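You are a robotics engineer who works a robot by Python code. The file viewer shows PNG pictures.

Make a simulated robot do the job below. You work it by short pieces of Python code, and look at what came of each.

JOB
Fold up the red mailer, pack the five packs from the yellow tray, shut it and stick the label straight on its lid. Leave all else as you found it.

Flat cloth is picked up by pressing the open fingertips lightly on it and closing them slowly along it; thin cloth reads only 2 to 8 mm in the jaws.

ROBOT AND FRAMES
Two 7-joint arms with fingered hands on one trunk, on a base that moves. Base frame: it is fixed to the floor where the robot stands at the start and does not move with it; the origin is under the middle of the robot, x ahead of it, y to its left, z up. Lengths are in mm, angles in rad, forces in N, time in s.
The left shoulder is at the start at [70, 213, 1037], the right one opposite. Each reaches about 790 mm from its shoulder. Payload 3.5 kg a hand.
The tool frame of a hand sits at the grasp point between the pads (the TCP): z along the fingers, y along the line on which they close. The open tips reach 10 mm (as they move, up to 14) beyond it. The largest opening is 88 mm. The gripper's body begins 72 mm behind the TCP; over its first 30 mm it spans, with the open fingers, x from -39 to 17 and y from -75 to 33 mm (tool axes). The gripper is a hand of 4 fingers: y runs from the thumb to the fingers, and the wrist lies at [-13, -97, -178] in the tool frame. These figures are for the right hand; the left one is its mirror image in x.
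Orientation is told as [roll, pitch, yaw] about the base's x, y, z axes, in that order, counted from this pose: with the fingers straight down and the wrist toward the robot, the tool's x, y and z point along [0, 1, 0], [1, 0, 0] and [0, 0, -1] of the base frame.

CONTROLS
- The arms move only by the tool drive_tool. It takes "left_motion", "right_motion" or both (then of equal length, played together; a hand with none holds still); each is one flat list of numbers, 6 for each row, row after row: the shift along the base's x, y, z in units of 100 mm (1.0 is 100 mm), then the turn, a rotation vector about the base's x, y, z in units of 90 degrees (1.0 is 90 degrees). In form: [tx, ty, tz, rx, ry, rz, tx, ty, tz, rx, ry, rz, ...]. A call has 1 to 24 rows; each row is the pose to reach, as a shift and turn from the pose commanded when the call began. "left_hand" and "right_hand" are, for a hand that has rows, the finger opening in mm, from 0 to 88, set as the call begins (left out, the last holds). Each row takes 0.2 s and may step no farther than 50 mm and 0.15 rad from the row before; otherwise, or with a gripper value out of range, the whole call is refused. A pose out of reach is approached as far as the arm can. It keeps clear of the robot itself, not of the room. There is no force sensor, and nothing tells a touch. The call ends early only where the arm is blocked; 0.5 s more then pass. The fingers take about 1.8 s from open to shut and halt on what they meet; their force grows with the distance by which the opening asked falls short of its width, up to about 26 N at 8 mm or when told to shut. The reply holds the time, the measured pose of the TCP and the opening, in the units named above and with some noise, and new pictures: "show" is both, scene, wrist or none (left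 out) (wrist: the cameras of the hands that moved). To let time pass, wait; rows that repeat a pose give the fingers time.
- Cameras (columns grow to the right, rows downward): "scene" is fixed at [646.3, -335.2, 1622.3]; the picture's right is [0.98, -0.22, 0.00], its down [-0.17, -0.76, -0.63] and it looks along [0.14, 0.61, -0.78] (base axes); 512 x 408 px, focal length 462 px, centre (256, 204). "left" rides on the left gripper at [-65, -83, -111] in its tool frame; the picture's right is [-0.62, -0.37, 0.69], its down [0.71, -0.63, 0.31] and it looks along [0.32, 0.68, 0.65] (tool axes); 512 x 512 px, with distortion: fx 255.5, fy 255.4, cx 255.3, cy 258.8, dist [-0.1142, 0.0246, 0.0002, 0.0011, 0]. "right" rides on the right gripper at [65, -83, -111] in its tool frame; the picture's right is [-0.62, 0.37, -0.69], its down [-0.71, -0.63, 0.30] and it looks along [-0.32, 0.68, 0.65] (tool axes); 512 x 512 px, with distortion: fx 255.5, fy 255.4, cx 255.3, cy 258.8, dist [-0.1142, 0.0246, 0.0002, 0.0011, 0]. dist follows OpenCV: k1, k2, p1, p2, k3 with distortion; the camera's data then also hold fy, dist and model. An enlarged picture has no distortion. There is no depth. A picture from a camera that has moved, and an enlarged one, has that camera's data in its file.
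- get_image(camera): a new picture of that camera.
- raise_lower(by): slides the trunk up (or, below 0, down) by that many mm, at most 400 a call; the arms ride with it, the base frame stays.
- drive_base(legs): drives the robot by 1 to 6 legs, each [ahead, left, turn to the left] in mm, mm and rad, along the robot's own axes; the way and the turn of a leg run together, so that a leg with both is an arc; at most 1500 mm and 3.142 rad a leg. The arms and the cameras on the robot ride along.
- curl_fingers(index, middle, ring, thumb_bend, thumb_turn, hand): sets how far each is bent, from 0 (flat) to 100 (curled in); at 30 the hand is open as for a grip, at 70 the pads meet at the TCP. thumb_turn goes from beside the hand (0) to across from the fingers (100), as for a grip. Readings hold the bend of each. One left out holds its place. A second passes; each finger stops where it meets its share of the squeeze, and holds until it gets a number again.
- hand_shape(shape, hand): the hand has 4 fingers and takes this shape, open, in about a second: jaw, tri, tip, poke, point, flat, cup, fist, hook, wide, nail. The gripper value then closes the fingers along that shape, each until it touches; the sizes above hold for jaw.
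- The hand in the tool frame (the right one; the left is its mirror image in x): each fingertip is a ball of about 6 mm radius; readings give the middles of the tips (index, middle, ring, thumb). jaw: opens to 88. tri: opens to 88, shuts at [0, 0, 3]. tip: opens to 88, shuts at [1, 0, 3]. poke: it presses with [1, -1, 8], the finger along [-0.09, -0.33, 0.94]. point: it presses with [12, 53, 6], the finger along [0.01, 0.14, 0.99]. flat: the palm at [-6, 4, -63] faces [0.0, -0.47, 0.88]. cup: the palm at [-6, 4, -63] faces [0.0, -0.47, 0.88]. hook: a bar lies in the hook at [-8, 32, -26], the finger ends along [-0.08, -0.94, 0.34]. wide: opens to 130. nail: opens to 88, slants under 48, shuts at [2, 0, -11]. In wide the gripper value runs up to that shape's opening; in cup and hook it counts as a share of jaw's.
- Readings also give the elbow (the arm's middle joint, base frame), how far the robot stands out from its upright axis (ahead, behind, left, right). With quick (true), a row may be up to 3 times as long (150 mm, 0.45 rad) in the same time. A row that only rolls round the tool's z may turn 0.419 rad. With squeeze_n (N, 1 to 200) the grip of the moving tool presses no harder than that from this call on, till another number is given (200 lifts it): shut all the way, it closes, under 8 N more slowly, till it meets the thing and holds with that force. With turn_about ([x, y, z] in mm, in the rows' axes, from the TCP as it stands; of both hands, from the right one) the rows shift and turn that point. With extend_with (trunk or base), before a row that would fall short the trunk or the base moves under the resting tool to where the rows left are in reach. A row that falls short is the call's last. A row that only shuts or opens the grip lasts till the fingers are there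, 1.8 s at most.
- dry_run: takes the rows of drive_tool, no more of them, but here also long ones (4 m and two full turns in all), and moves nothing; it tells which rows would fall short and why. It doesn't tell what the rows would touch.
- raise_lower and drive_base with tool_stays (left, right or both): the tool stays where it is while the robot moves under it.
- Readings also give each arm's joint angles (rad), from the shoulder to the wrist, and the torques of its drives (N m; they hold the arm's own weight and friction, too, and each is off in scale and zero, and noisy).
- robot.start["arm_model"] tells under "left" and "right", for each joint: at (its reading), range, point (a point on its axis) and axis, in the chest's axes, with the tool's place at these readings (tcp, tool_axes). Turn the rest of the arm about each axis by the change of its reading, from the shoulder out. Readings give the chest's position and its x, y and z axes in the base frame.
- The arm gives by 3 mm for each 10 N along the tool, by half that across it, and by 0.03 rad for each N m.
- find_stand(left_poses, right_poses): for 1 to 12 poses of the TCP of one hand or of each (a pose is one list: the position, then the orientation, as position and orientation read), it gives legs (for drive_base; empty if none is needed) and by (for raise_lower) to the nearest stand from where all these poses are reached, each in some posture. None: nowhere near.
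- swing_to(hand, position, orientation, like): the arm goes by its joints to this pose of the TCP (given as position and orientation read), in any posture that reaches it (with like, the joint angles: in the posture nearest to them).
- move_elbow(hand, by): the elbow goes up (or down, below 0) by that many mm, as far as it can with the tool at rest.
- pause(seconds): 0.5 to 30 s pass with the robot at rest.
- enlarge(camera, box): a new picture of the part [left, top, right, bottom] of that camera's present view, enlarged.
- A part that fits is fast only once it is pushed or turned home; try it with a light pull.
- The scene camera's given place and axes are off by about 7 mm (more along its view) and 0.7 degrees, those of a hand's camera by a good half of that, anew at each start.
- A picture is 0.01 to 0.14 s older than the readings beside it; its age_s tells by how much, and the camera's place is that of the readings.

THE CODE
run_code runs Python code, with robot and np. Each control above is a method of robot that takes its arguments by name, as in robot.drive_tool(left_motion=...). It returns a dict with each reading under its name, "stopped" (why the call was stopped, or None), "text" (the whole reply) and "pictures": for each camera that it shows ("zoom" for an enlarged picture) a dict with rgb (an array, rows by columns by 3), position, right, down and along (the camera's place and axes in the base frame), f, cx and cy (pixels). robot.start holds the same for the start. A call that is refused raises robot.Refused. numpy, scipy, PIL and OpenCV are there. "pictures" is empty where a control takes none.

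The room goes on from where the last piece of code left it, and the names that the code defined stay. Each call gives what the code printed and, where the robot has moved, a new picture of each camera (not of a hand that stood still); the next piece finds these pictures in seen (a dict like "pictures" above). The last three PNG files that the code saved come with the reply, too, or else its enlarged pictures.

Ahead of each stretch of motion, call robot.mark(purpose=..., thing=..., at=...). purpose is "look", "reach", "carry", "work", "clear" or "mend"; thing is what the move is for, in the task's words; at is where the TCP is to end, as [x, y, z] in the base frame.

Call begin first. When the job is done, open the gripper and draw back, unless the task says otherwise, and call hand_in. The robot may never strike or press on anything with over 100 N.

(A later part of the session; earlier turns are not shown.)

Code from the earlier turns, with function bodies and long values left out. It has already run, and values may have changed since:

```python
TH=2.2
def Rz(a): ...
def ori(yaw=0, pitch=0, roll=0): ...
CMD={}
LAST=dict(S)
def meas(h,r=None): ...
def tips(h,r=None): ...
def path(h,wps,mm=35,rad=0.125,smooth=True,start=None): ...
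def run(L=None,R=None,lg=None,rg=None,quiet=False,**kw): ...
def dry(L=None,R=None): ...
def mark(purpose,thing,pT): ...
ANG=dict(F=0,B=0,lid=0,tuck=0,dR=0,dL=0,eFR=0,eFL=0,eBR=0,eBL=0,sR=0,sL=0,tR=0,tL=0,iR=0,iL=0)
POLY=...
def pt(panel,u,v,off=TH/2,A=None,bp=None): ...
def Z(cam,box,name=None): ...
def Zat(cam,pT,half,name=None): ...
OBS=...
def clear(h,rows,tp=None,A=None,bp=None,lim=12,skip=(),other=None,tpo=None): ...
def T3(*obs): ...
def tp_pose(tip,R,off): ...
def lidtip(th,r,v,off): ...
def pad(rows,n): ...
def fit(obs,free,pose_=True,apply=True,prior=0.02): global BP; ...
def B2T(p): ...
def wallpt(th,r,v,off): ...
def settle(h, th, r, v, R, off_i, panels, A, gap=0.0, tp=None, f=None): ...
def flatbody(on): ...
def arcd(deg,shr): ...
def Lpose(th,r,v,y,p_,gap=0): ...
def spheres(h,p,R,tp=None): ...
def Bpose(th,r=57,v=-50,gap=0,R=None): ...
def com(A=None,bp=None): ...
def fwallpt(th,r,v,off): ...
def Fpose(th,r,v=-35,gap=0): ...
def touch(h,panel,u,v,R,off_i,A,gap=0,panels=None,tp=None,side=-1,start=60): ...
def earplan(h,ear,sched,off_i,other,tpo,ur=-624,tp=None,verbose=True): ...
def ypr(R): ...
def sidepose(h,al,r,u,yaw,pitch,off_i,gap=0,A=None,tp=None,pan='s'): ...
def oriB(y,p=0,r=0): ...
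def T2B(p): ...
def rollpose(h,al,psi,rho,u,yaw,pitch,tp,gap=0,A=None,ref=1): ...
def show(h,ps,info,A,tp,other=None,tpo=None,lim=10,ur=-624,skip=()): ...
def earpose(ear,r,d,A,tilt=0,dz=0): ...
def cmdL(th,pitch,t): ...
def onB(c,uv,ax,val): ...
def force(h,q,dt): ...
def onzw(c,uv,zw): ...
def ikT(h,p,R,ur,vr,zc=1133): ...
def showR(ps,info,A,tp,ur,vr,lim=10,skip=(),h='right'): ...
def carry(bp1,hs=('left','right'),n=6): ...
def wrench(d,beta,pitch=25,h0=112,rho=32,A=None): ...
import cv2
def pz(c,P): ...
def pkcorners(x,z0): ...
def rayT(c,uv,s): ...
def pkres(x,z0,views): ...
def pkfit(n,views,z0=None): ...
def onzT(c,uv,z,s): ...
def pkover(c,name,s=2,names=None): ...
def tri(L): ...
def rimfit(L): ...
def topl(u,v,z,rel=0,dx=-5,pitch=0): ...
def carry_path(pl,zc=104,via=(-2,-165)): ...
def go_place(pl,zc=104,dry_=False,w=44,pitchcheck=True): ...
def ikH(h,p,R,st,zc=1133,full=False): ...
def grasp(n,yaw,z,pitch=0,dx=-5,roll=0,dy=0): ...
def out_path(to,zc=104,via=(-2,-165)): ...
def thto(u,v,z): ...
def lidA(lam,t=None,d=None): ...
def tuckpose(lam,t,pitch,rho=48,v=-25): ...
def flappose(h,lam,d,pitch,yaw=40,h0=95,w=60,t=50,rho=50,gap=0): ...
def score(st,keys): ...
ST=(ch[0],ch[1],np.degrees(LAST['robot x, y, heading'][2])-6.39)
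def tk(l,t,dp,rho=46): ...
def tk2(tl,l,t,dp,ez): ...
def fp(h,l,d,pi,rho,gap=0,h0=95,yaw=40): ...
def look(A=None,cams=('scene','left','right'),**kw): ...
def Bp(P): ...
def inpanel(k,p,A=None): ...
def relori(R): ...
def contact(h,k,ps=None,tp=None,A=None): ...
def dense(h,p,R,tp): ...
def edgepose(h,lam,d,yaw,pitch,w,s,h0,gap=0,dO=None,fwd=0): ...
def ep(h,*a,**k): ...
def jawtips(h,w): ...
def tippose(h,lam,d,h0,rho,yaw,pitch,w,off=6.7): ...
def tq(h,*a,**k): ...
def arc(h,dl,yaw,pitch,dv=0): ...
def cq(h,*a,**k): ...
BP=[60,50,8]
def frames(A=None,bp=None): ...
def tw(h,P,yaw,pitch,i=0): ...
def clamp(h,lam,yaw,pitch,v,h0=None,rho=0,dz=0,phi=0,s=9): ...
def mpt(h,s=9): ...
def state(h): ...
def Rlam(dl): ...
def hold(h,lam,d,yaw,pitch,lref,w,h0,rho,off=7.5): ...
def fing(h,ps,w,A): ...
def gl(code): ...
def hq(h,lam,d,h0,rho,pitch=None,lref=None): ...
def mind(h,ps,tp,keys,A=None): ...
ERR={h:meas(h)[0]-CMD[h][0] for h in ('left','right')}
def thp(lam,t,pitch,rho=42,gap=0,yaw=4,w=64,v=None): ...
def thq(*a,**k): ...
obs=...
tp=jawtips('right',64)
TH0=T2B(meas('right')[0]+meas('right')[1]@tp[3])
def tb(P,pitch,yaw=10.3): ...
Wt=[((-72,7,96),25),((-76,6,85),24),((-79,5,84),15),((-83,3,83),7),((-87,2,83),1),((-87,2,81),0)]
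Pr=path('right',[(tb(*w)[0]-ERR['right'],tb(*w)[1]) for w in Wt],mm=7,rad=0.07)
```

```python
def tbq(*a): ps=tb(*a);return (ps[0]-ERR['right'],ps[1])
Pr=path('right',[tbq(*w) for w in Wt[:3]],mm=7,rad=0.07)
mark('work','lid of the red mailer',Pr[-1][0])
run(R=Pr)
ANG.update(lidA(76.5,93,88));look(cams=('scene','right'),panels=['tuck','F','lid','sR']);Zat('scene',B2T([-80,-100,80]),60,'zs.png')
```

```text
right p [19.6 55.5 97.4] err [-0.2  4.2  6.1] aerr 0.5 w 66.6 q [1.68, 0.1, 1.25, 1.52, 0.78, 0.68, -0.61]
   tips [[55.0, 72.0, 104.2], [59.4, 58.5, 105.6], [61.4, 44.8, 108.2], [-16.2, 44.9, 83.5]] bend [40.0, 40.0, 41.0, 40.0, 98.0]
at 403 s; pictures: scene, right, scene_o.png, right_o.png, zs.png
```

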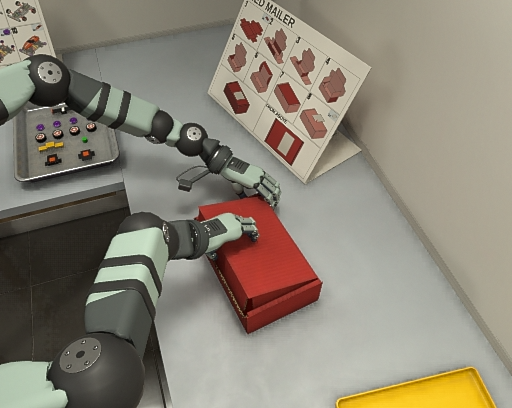

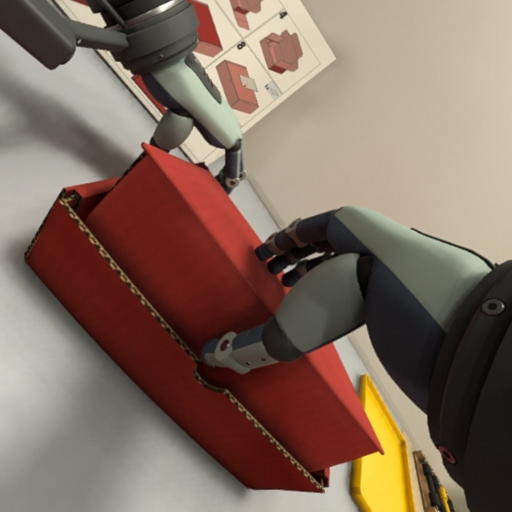

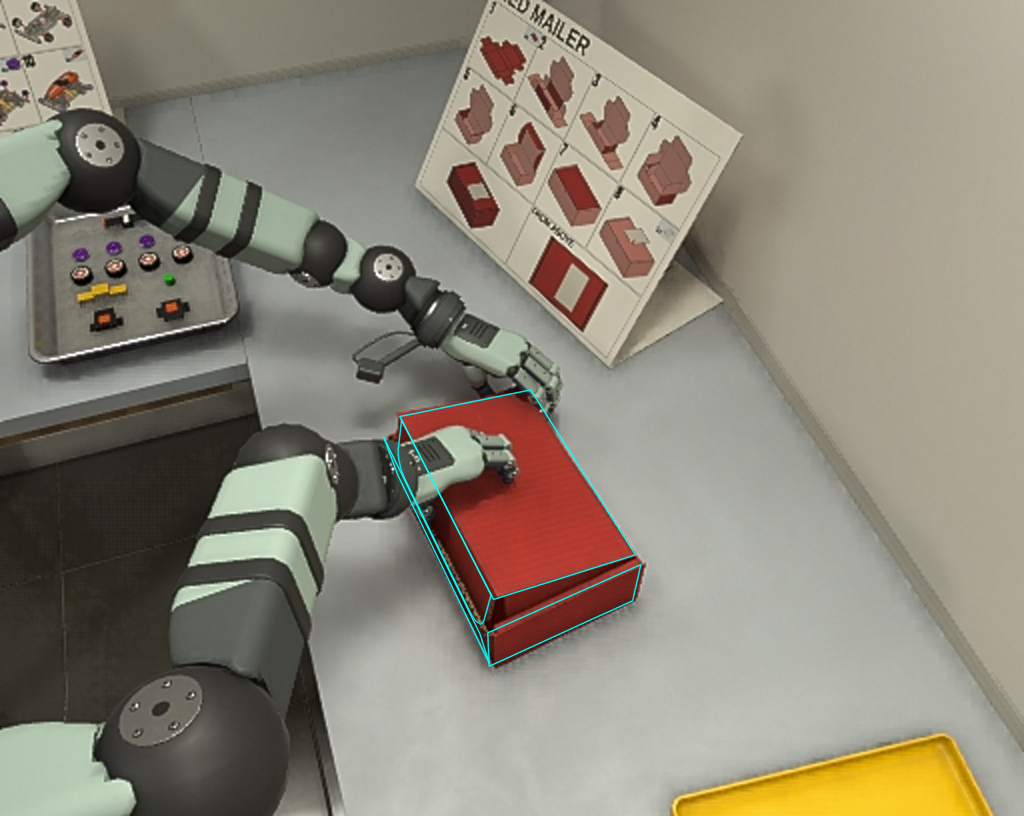

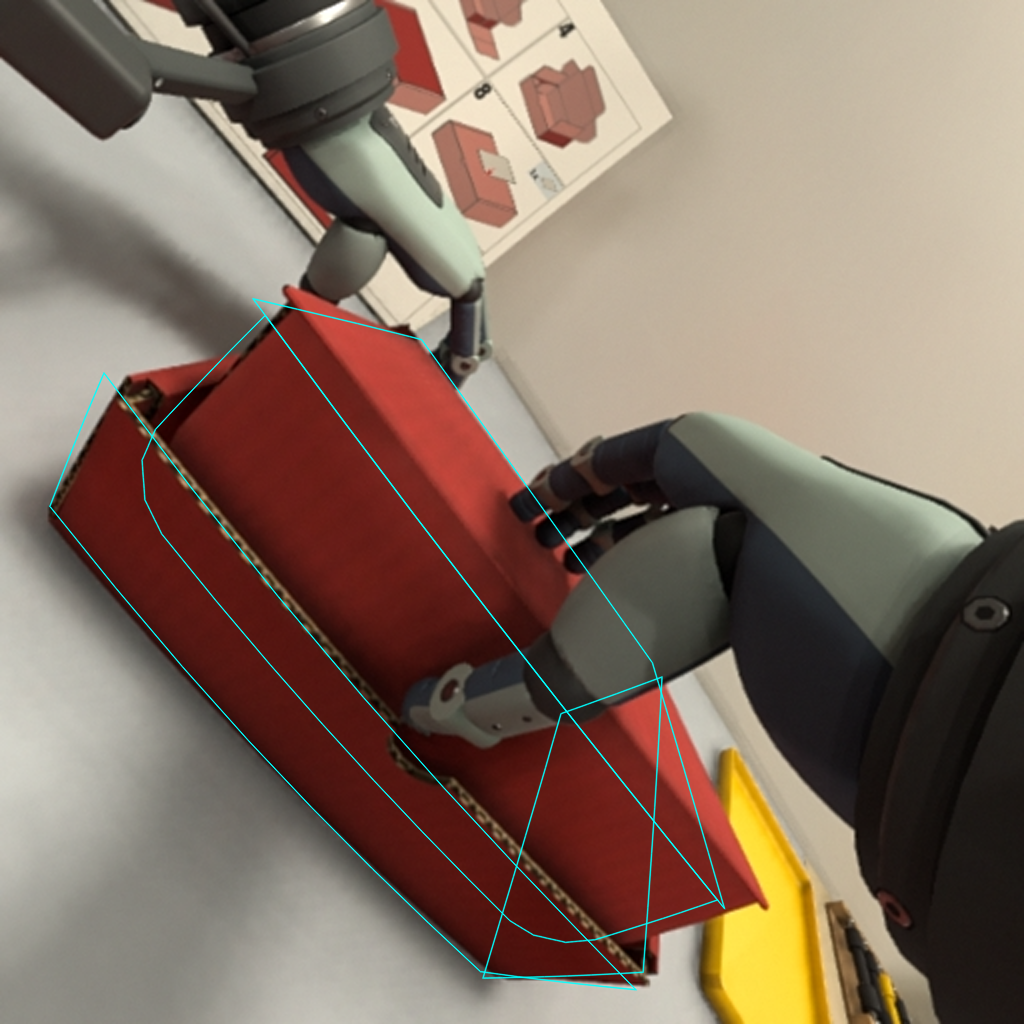

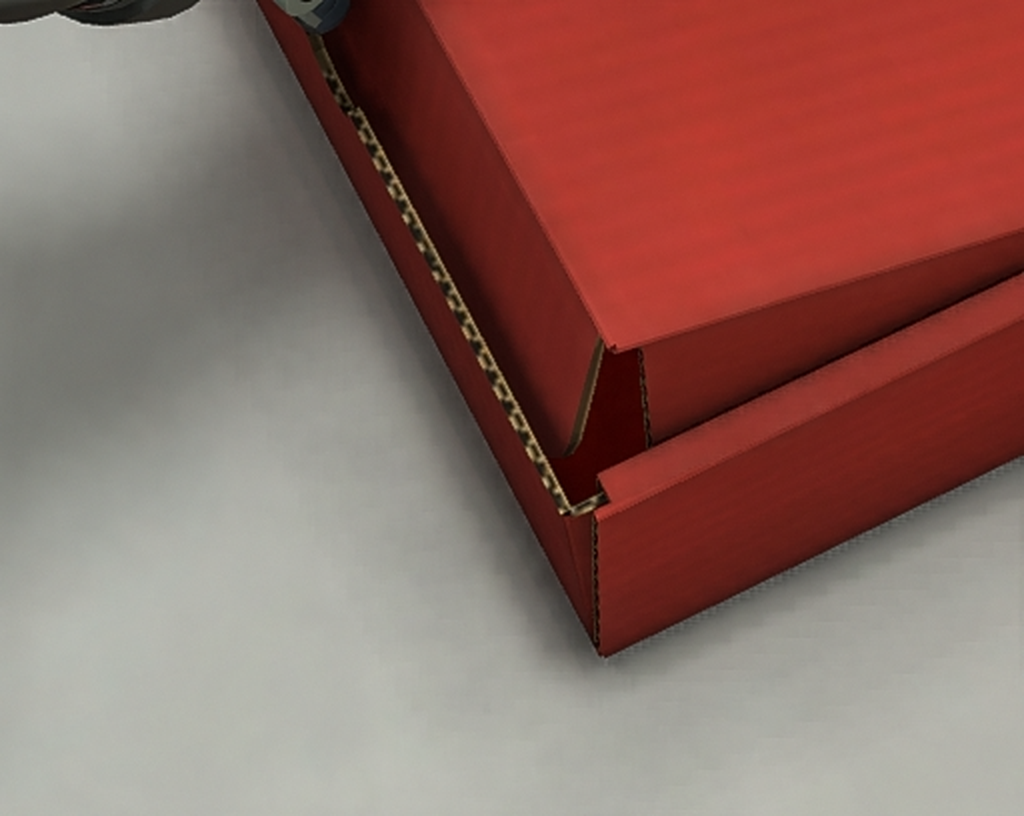

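```python
Pr=path('right',[tbq((-83,3,83),7),tbq((-87,2,82),1),tbq((-87,2,81),-2)],mm=7,rad=0.07)
mark('work','lid of the red mailer',Pr[-1][0])
run(R=Pr)
ANG.update(lidA(90,85,88));look(cams=('right','left'),panels=['F','lid','sR']);Zat('scene',B2T([-40,-90,70]),90,'zs.png')
print(Bp(tips('right')).round(1))
```

```text
right p [14.8 52.  83.5] err [0.9 4.  6.4] aerr 0.4 w 59.8 q [1.68, -0.01, 1.3, 1.24, 0.98, 0.31, -0.65]
   tips [[48.0, 66.7, 79.9], [51.3, 53.8, 79.9], [55.4, 40.1, 81.4], [-19.5, 41.2, 81.5]] bend [42.0, 43.0, 43.0, 43.0, 99.0]
[[-11.   20.1  79.9]
 [ -9.3   6.9  79.9]
 [ -6.8  -7.2  81.4]
 [-81.1   2.9  81.5]]
at 405 s; pictures: scene, right, right_o.png, left_o.png, zs.png
```

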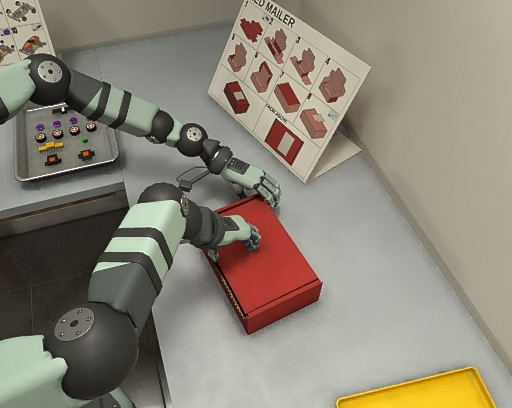

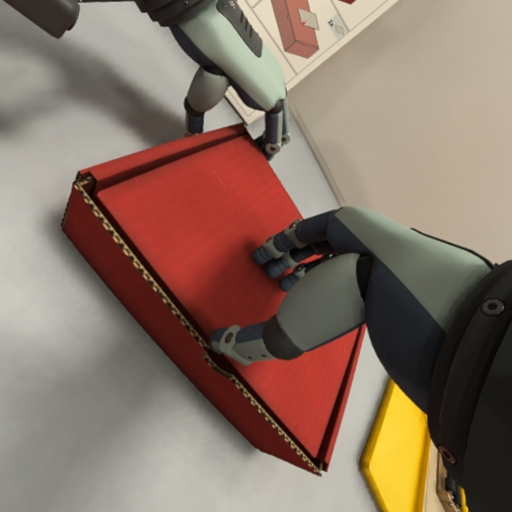

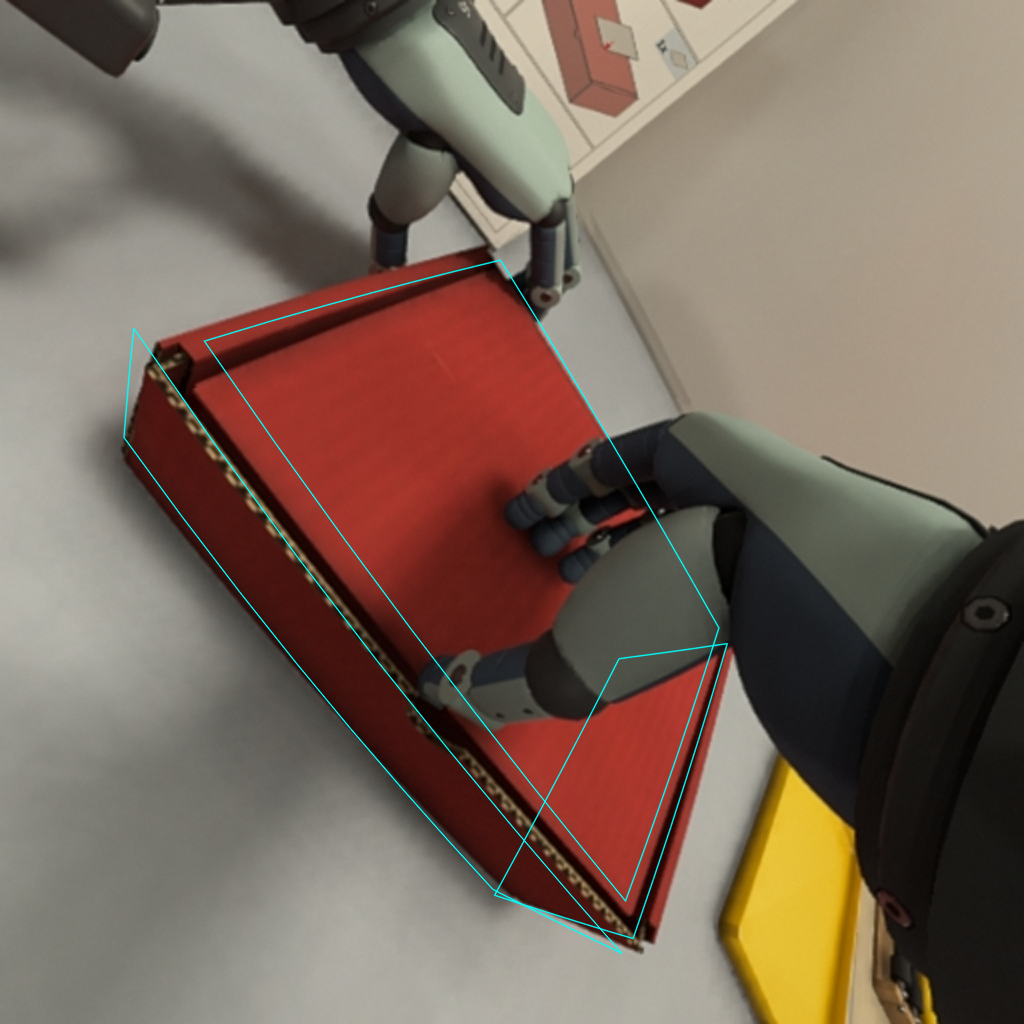

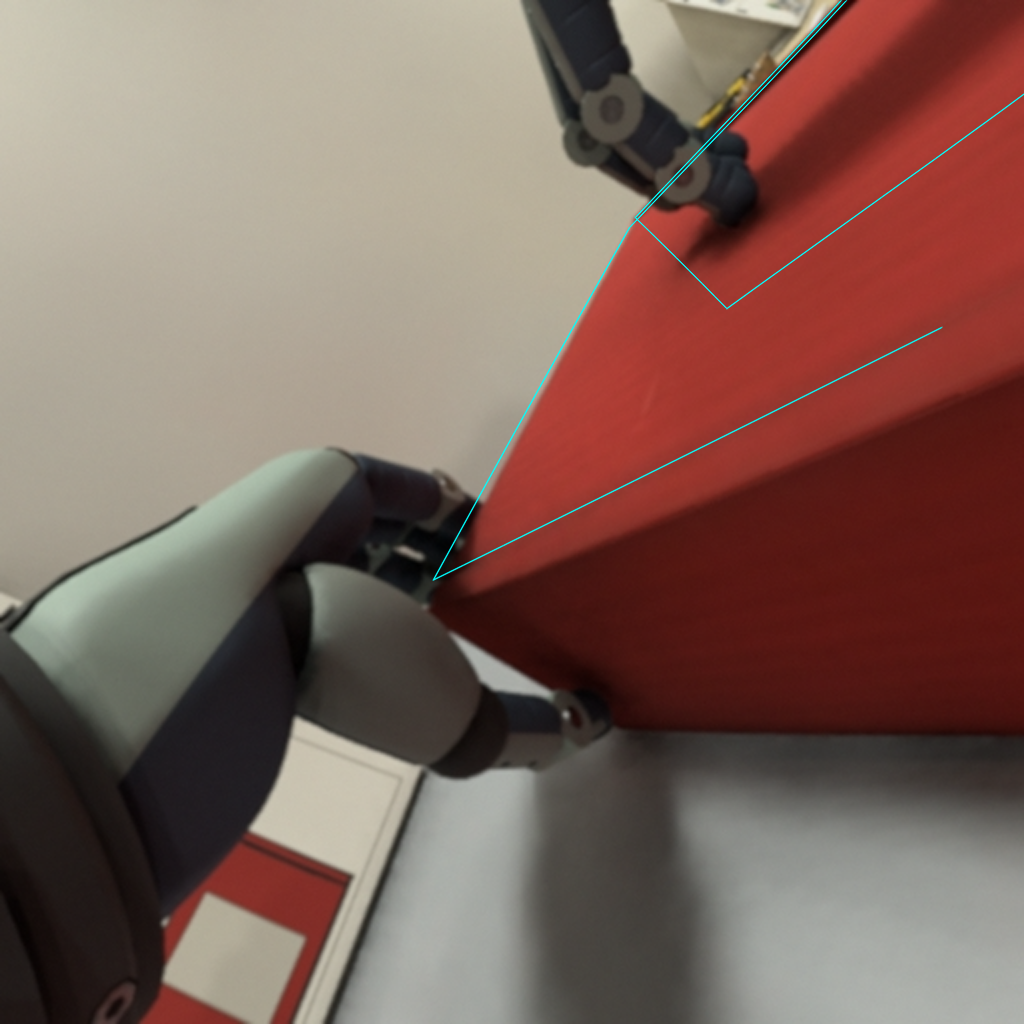

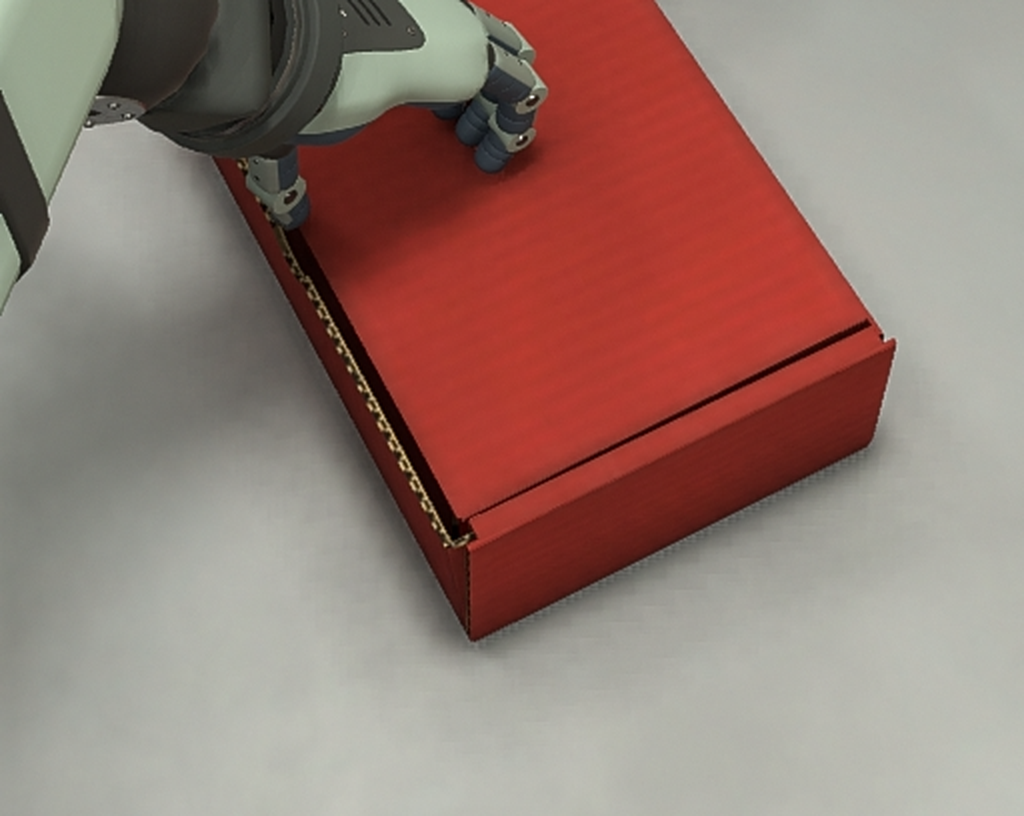

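```python
Pr=path('right',[(CMD['right'][0]+[0,0,6],CMD['right'][1]),(CMD['right'][0]+[0,-2,24],oriB(10,3))],mm=7)
mark('clear','lid of the red mailer',Pr[-1][0])
run(R=Pr)
look(cams=('right','left'),panels=['none']);Zat('scene',B2T([-40,-90,70]),90,'zs.png')
print(Bp(tips('right')).round(1))
```

```text
right p [ 14.9  51.2 106. ] err [1.  5.3 4.9] aerr 0.2 w 66.1 q [1.73, 0.04, 1.31, 1.37, 0.97, 0.4, -0.59]
   tips [[49.6, 67.6, 105.1], [54.3, 54.1, 103.9], [57.6, 39.6, 107.7], [-22.6, 39.9, 101.3]] bend [41.0, 40.0, 41.0, 39.0, 99.0]
[[ -9.4  20.8 105.1]
 [ -6.3   6.8 103.9]
 [ -4.7  -8.  107.7]
 [-84.4   2.  101.3]]
at 406 s; pictures: scene, right, right_o.png, left_o.png, zs.png
```

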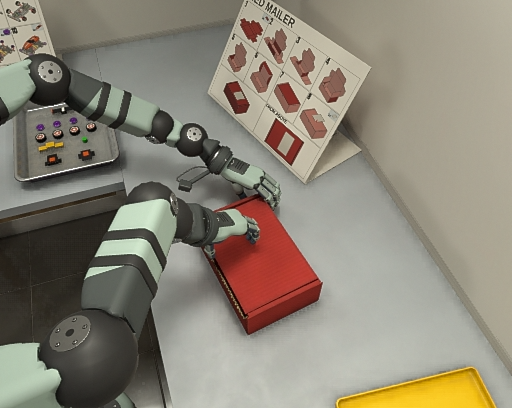

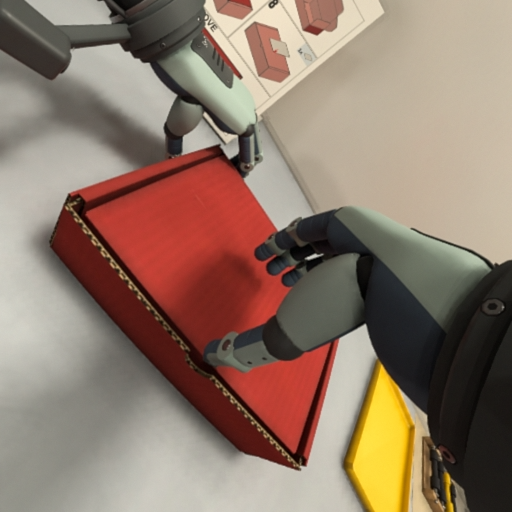

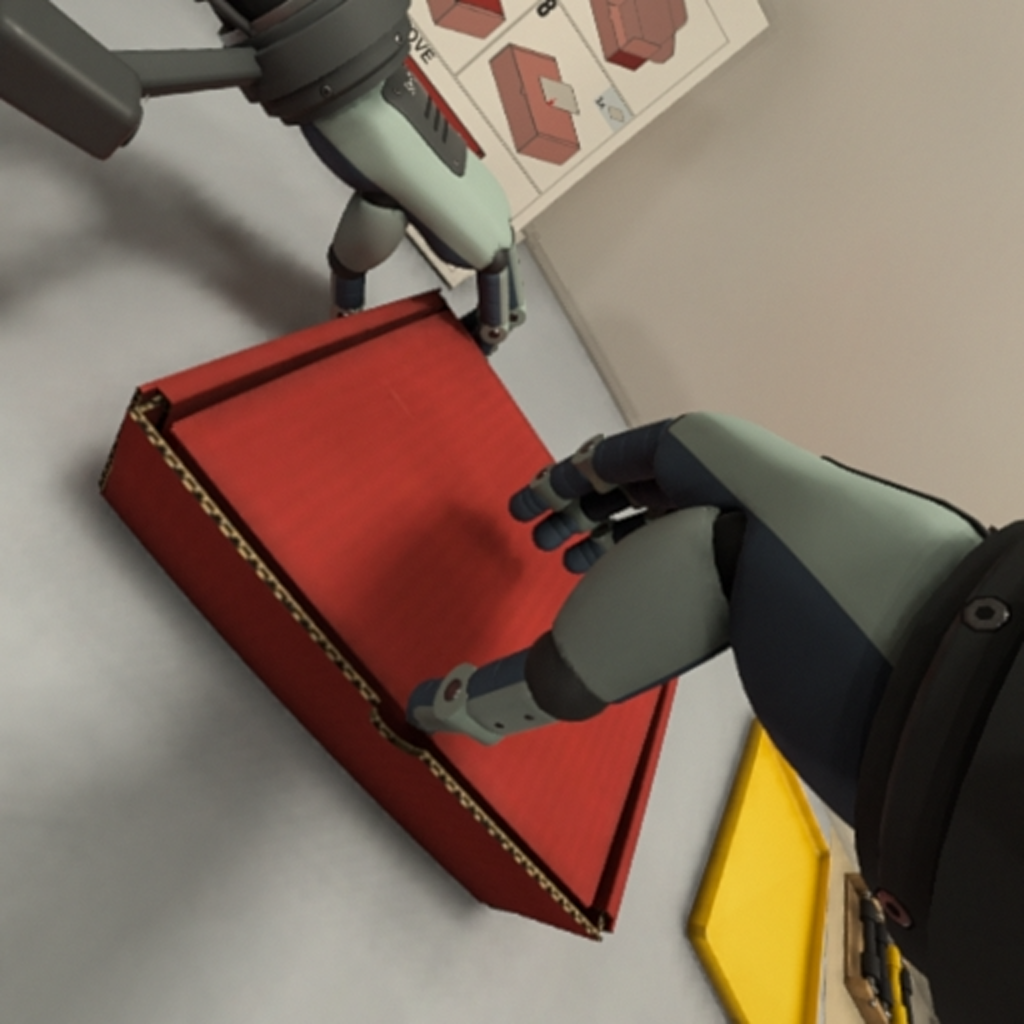

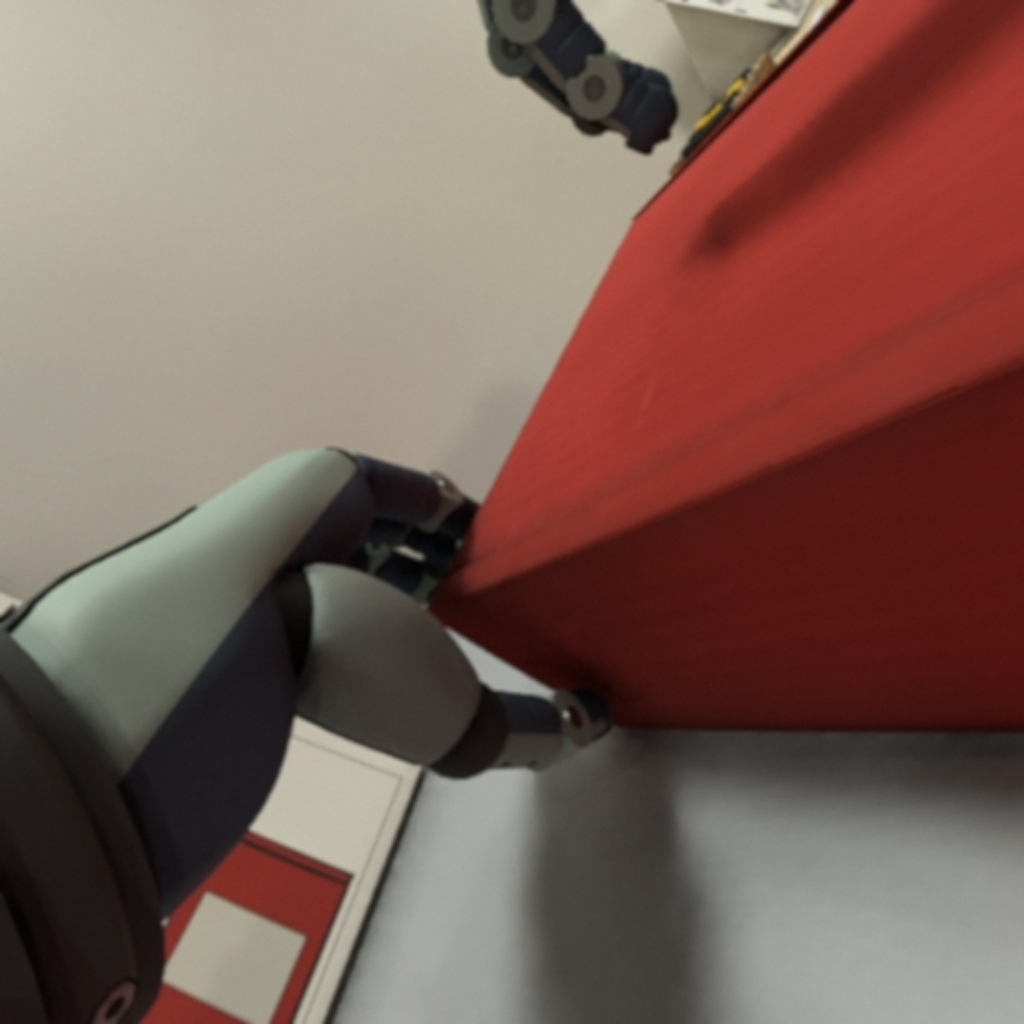

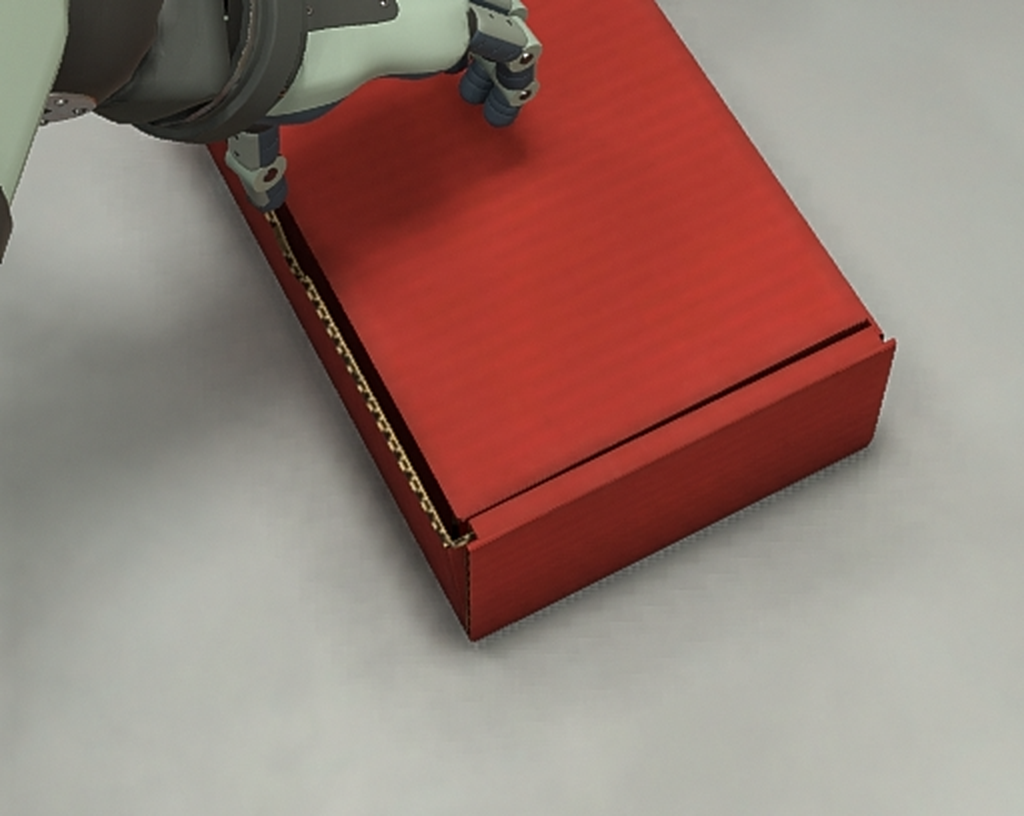

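```python
Z('scene',[255,110,315,172],'z1.png');Z('scene',[292,98,345,145],'z2.png')
cc=Z('left',[50,400,190,512],'z3.png')
```

```text
at 406 s; pictures: z1.png, z2.png, z3.png
```

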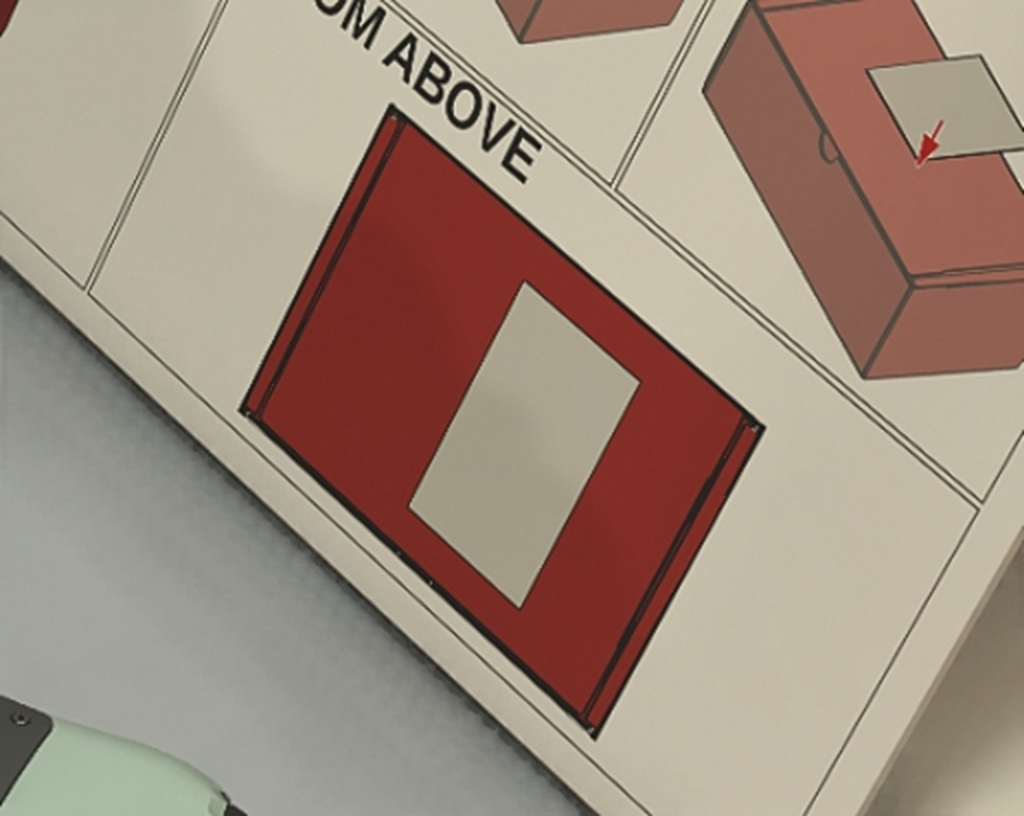

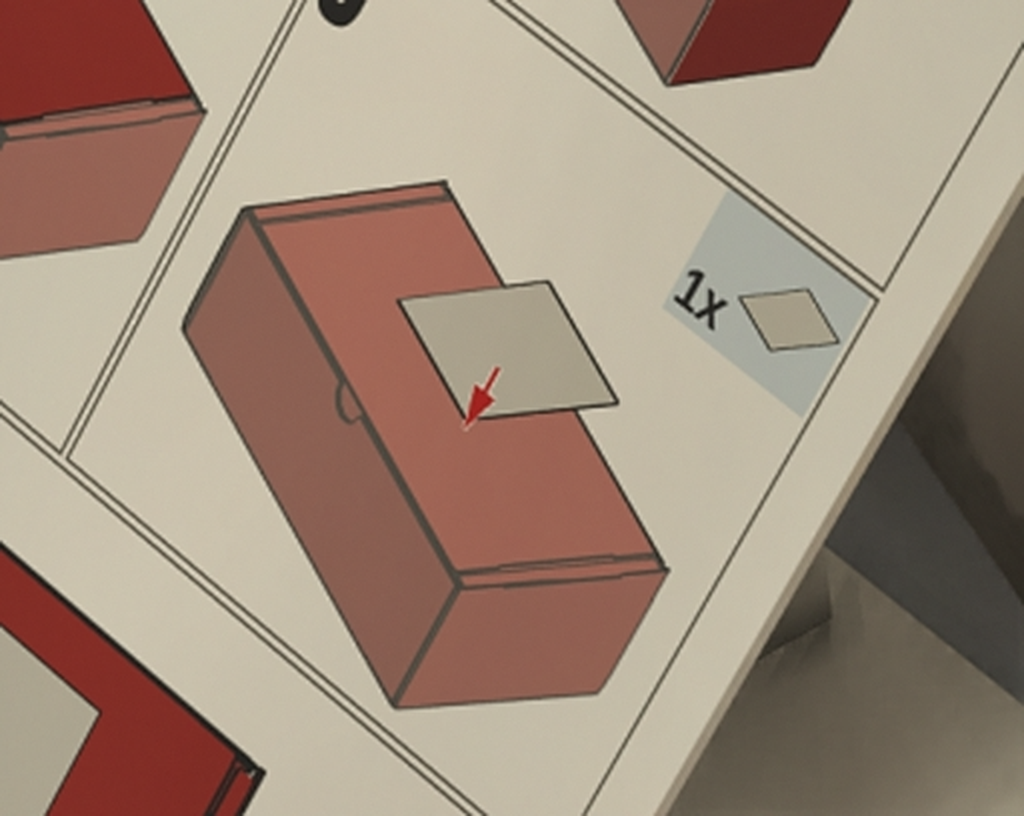

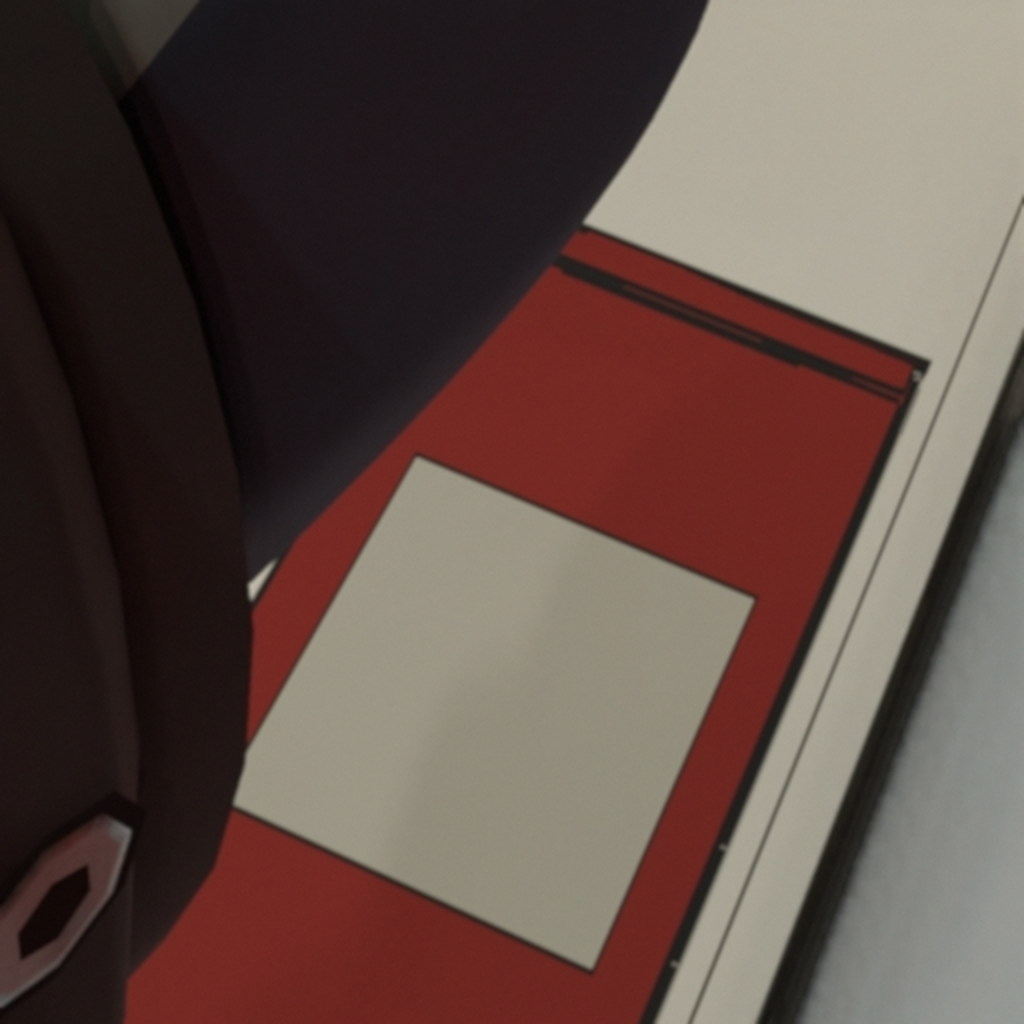

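```python
Hm=cv2.getPerspectiveTransform(np.float32([[392,104],[765,428],[596,739],[240,409]]),np.float32([[79.5,122],[79.5,-122],[-79.5,-122],[-79.5,122]]))
LC=cv2.perspectiveTransform(np.float32([[[525,281],[641,382],[520,610],[409,507]]]),Hm)[0];print(LC.round(1),LC.mean(0))
look(cams=('scene','right'),panels=['none'])
cz=Z('scene',[195,185,335,345],'z1.png');print(cz['rgb'].shape)
```

```text
[[ 58.1  17.8]
 [ 58.3 -57.8]
 [-58.9 -57.9]
 [-58.5  17.5]] [ -0.3 -20.1]
(408, 512, 3)
at 406 s; pictures: scene_o.png, right_o.png, z1.png
```

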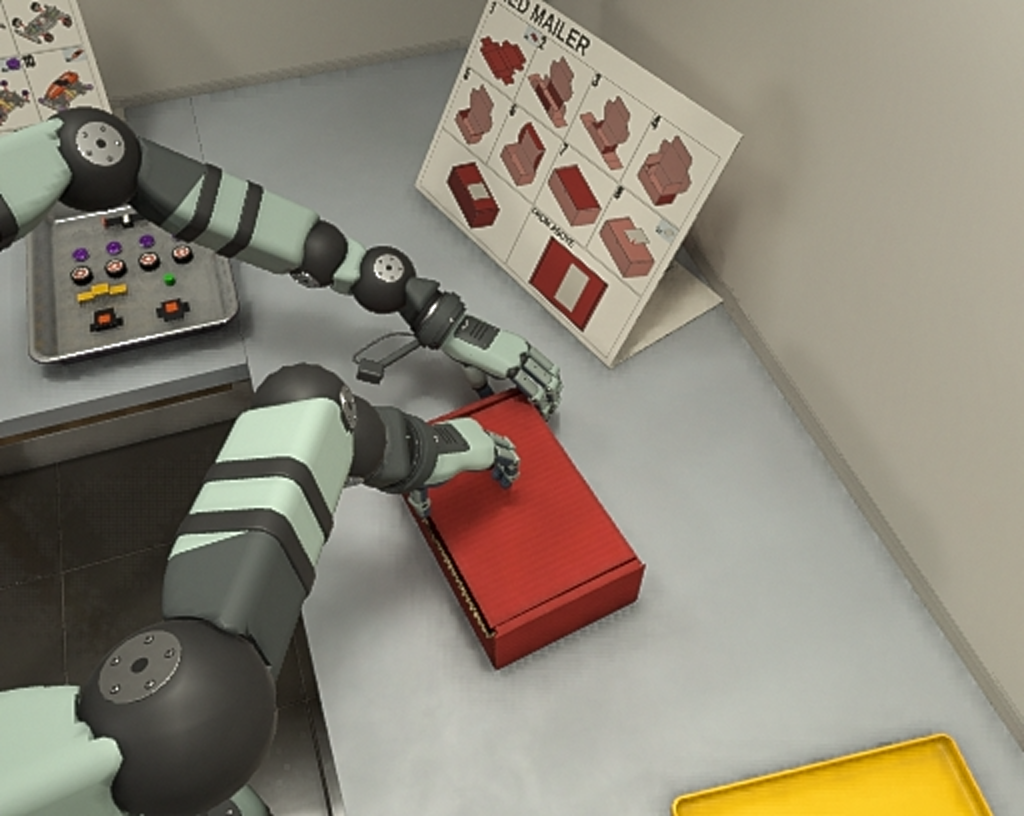

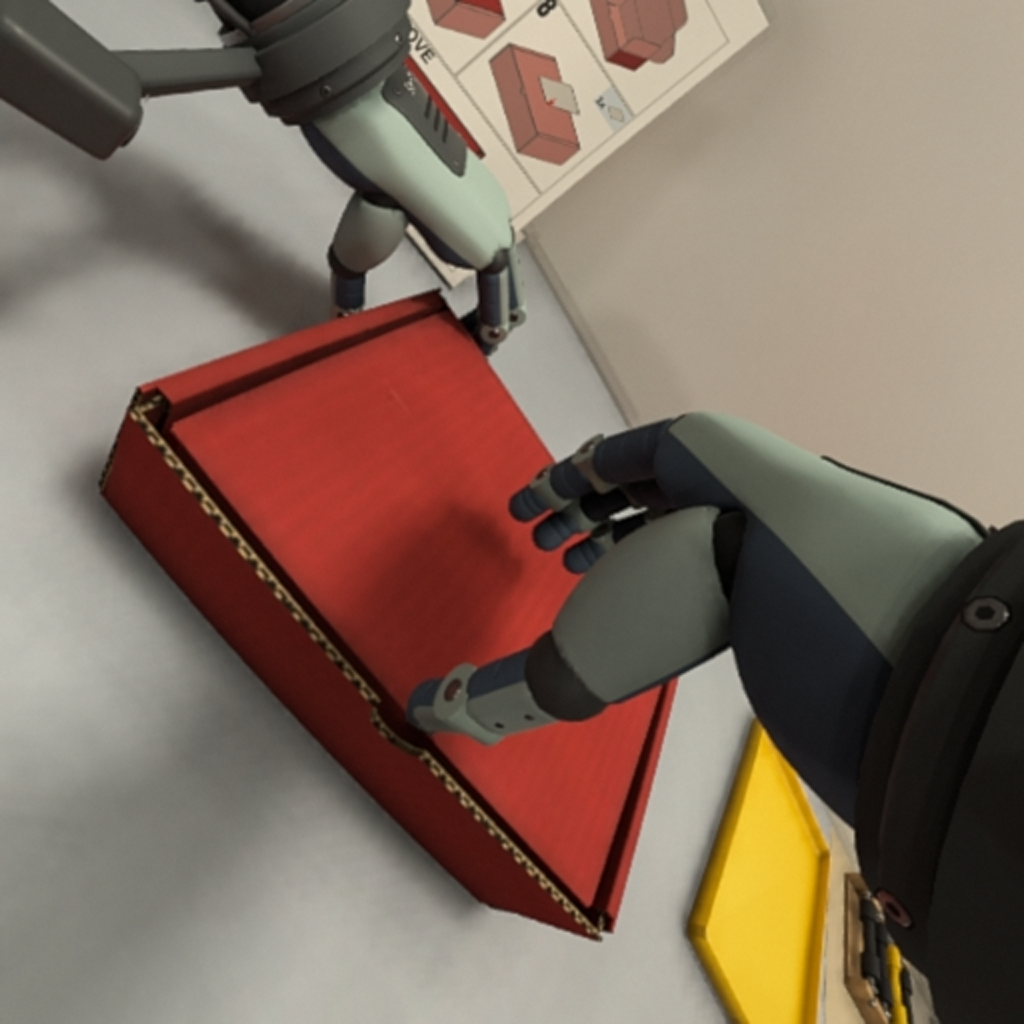

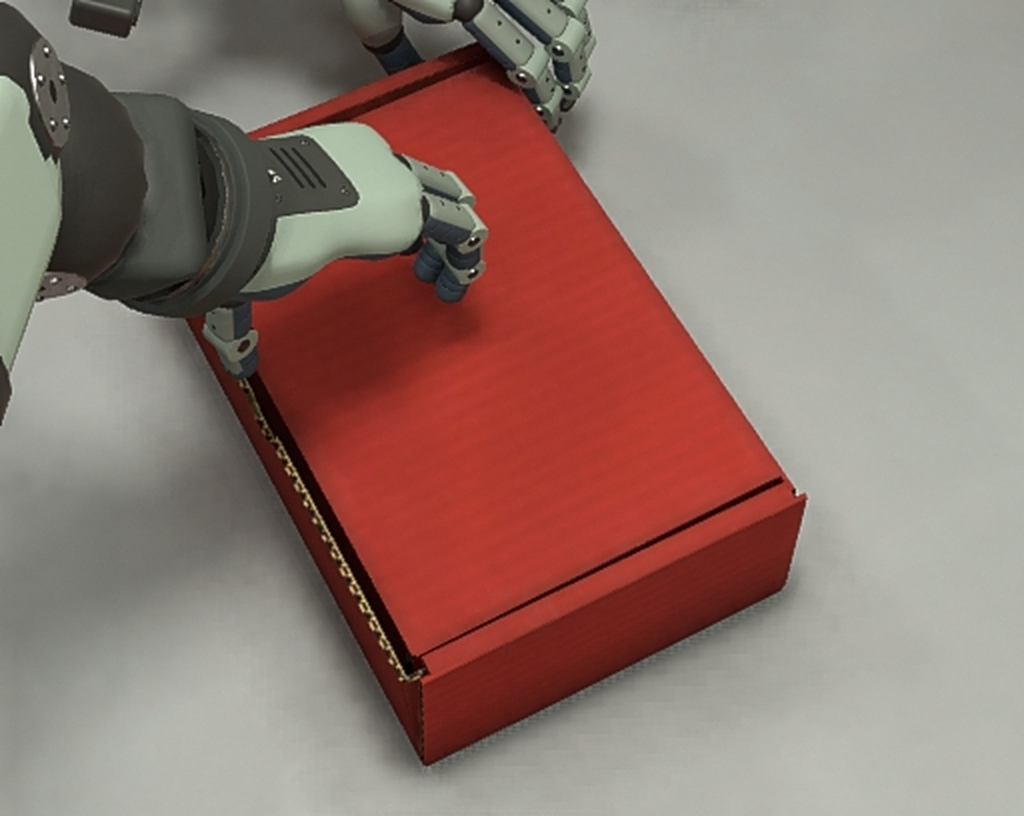

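```python
obs=[(c_right,('lid',298.7,109.8),(171,428)),(c_right,('sL',-77.7,194),(137,387)),(c_right,('sR',-77.7,-120.7),(483,903)),(c_right,('sR',-77.7,-194),(613,931)),(c_right,('sL',-77.7,120.7),(100,491)),(c_right,('sL',77.7,194),(440,289)),
(cz,('sR',77.7,-120.7),(786,589)),(cz,('sR',77.7,-194),(806,496)),(cz,('sR',-77.7,-120.7),(427,766)),(cz,('sR',-77.7,-194),(425,680)),(cz,('lid',298.7,-109.8),(415,657))]
ANG.update(lidA(92,85,88));fit(obs,['lid'])
print([k for k in LAST if 'chest' in k],[LAST[k] for k in LAST if 'chest' in k][:1]);print(OBS)
PK=np.array([-93,-419.5,79])
for zc in (1130,1030,930):
    print('chest',zc)
    for yaw in (-12,0,15,30):
        print('  yaw',yaw,[(pi,ikH('right',PK,ori(yaw,pi),ST,zc)) for pi in (45,55,65,75,88)])
```

```text
lid 298.7 109.8 1.8;   sL -77.7 194 0.7;   sR -77.7 -120.7 2.2;   sR -77.7 -194 2.4;   sL -77.7 120.7 1.0;   sL 77.7 194 0.8;   sR 77.7 -120.7 0.7;   sR 77.7 -194 0.0;   sR -77.7 -120.7 0.9;   sR -77.7 -194 1.2;   lid 298.7 -109.8 4.3;
pose [62.2 43.1  8.8] {'lid': 95.0}
['chest position', 'chest axes'] [[144.0, 15.9, 1130.5]]
{'table': ([-157, -520, -30], [430, 370, 0]), 'printer': ([-70, -465, 0], [40, -336, 76]), 'tray': ([90, -465, 0], [365, -258, 22]), 'card': ([230, 229, 0], [430, 620, 300]), 'bench': ([-900, 368, -30], [430, 900, 30]), 'label': ([-115, -455, 74], [15, -355, 82])}
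chest 1130
  yaw -12 [(45, '0/0.26'), (55, '0/0.08'), (65, '9/0.00'), (75, '25/0.00'), (88, '50/0.00')]
  yaw 0 [(45, '0/0.51'), (55, '0/0.37'), (65, '0/0.07'), (75, '32/0.00'), (88, '57/0.00')]
  yaw 15 [(45, '0/0.54'), (55, '0/0.39'), (65, '0/0.26'), (75, '0/0.14'), (88, '0/0.00')]
  yaw 30 [(45, '0/0.42'), (55, '0/0.25'), (65, '0/0.14'), (75, '0/0.03'), (88, '9/0.00')]
chest 1030
  yaw -12 [(45, '0/0.22'), (55, '0/0.26'), (65, '4/0.00'), (75, '19/0.00'), (88, '39/0.00')]
  yaw 0 [(45, '0/0.29'), (55, '0/0.21'), (65, '0/0.40'), (75, '0/0.35'), (88, '0/0.18')]
  yaw 15 [(45, '0/0.30'), (55, '0/0.24'), (65, '0/0.23'), (75, '0/0.36'), (88, '0/0.16')]
  yaw 30 [(45, '0/0.32'), (55, '0/0.29'), (65, '0/0.56'), (75, '0/0.26'), (88, '0/0.06')]
chest 930
  yaw -12 [(45, '0/0.12'), (55, '0/0.10'), (65, '0/0.04'), (75, '6/0.00'), (88, '25/0.00')]
  yaw 0 [(45, '0/0.16'), (55, '0/0.10'), (65, '0/0.07'), (75, '0/0.01'), (88, '0/0.36')]
  yaw 15 [(45, '0/0.14'), (55, '0/0.11'), (65, '0/0.09'), (75, '0/0.04'), (88, '0/0.43')]
  yaw 30 [(45, '0/0.14'), (55, '0/0.12'), (65, '0/0.12'), (75, '0/0.09'), (88, '0/0.26')]
at 406 s; pictures: none, as the robot has not moved
```

```python
W=[(np.array([-10,-20,150]),ori(16,14)),(np.array([-110,-290,175]),ori(4,36)),(np.array([-140,-400,150]),ori(-4,44))]
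Pr=path('right',W,mm=42)
clear('right',Pr,jawtips('right',45),lim=30,other=meas('left'));dry(R=Pr)
mark('reach','label on the printer',Pr[-1][0])
run(R=Pr,rg=45)
look(cams=('right',),panels=['none']);cl1=Zat('right',[-45,-405,79],85,'zl.png')
```

```text
right 12 rows; near: {}
12 rows: right hand would fall short: row 9, 10 (row 9: joint 4 at its end (1 is at the shoulder); short by 31.0 mm and 0.052 rad; another posture of the arm reaches the last pose; with extend_with the robot looks for a place from which the rows are in reach)
right fingertips at the last pose, as now bent (base frame): [[630.0, -314.0, 959.0], [632.0, -328.0, 959.0], [630.0, -342.0, 961.0], [575.0, -321.0, 906.0]]
right p [ -95.1 -253.2  178. ] err [ 44.9 146.8  28. ] aerr 14.6 w 45.0 q [1.65, 1.47, 1.18, 2.52, 0.06, 0.93, -1.52]
   tips [[-70.7, -245.9, 190.5], [-68.2, -258.6, 192.4], [-68.7, -273.1, 194.2], [-116.9, -255.2, 160.2]] bend [50.0, 49.0, 49.0, 50.0, 100.0]
at 408 s; pictures: scene, right, right_o.png, zl.png
```

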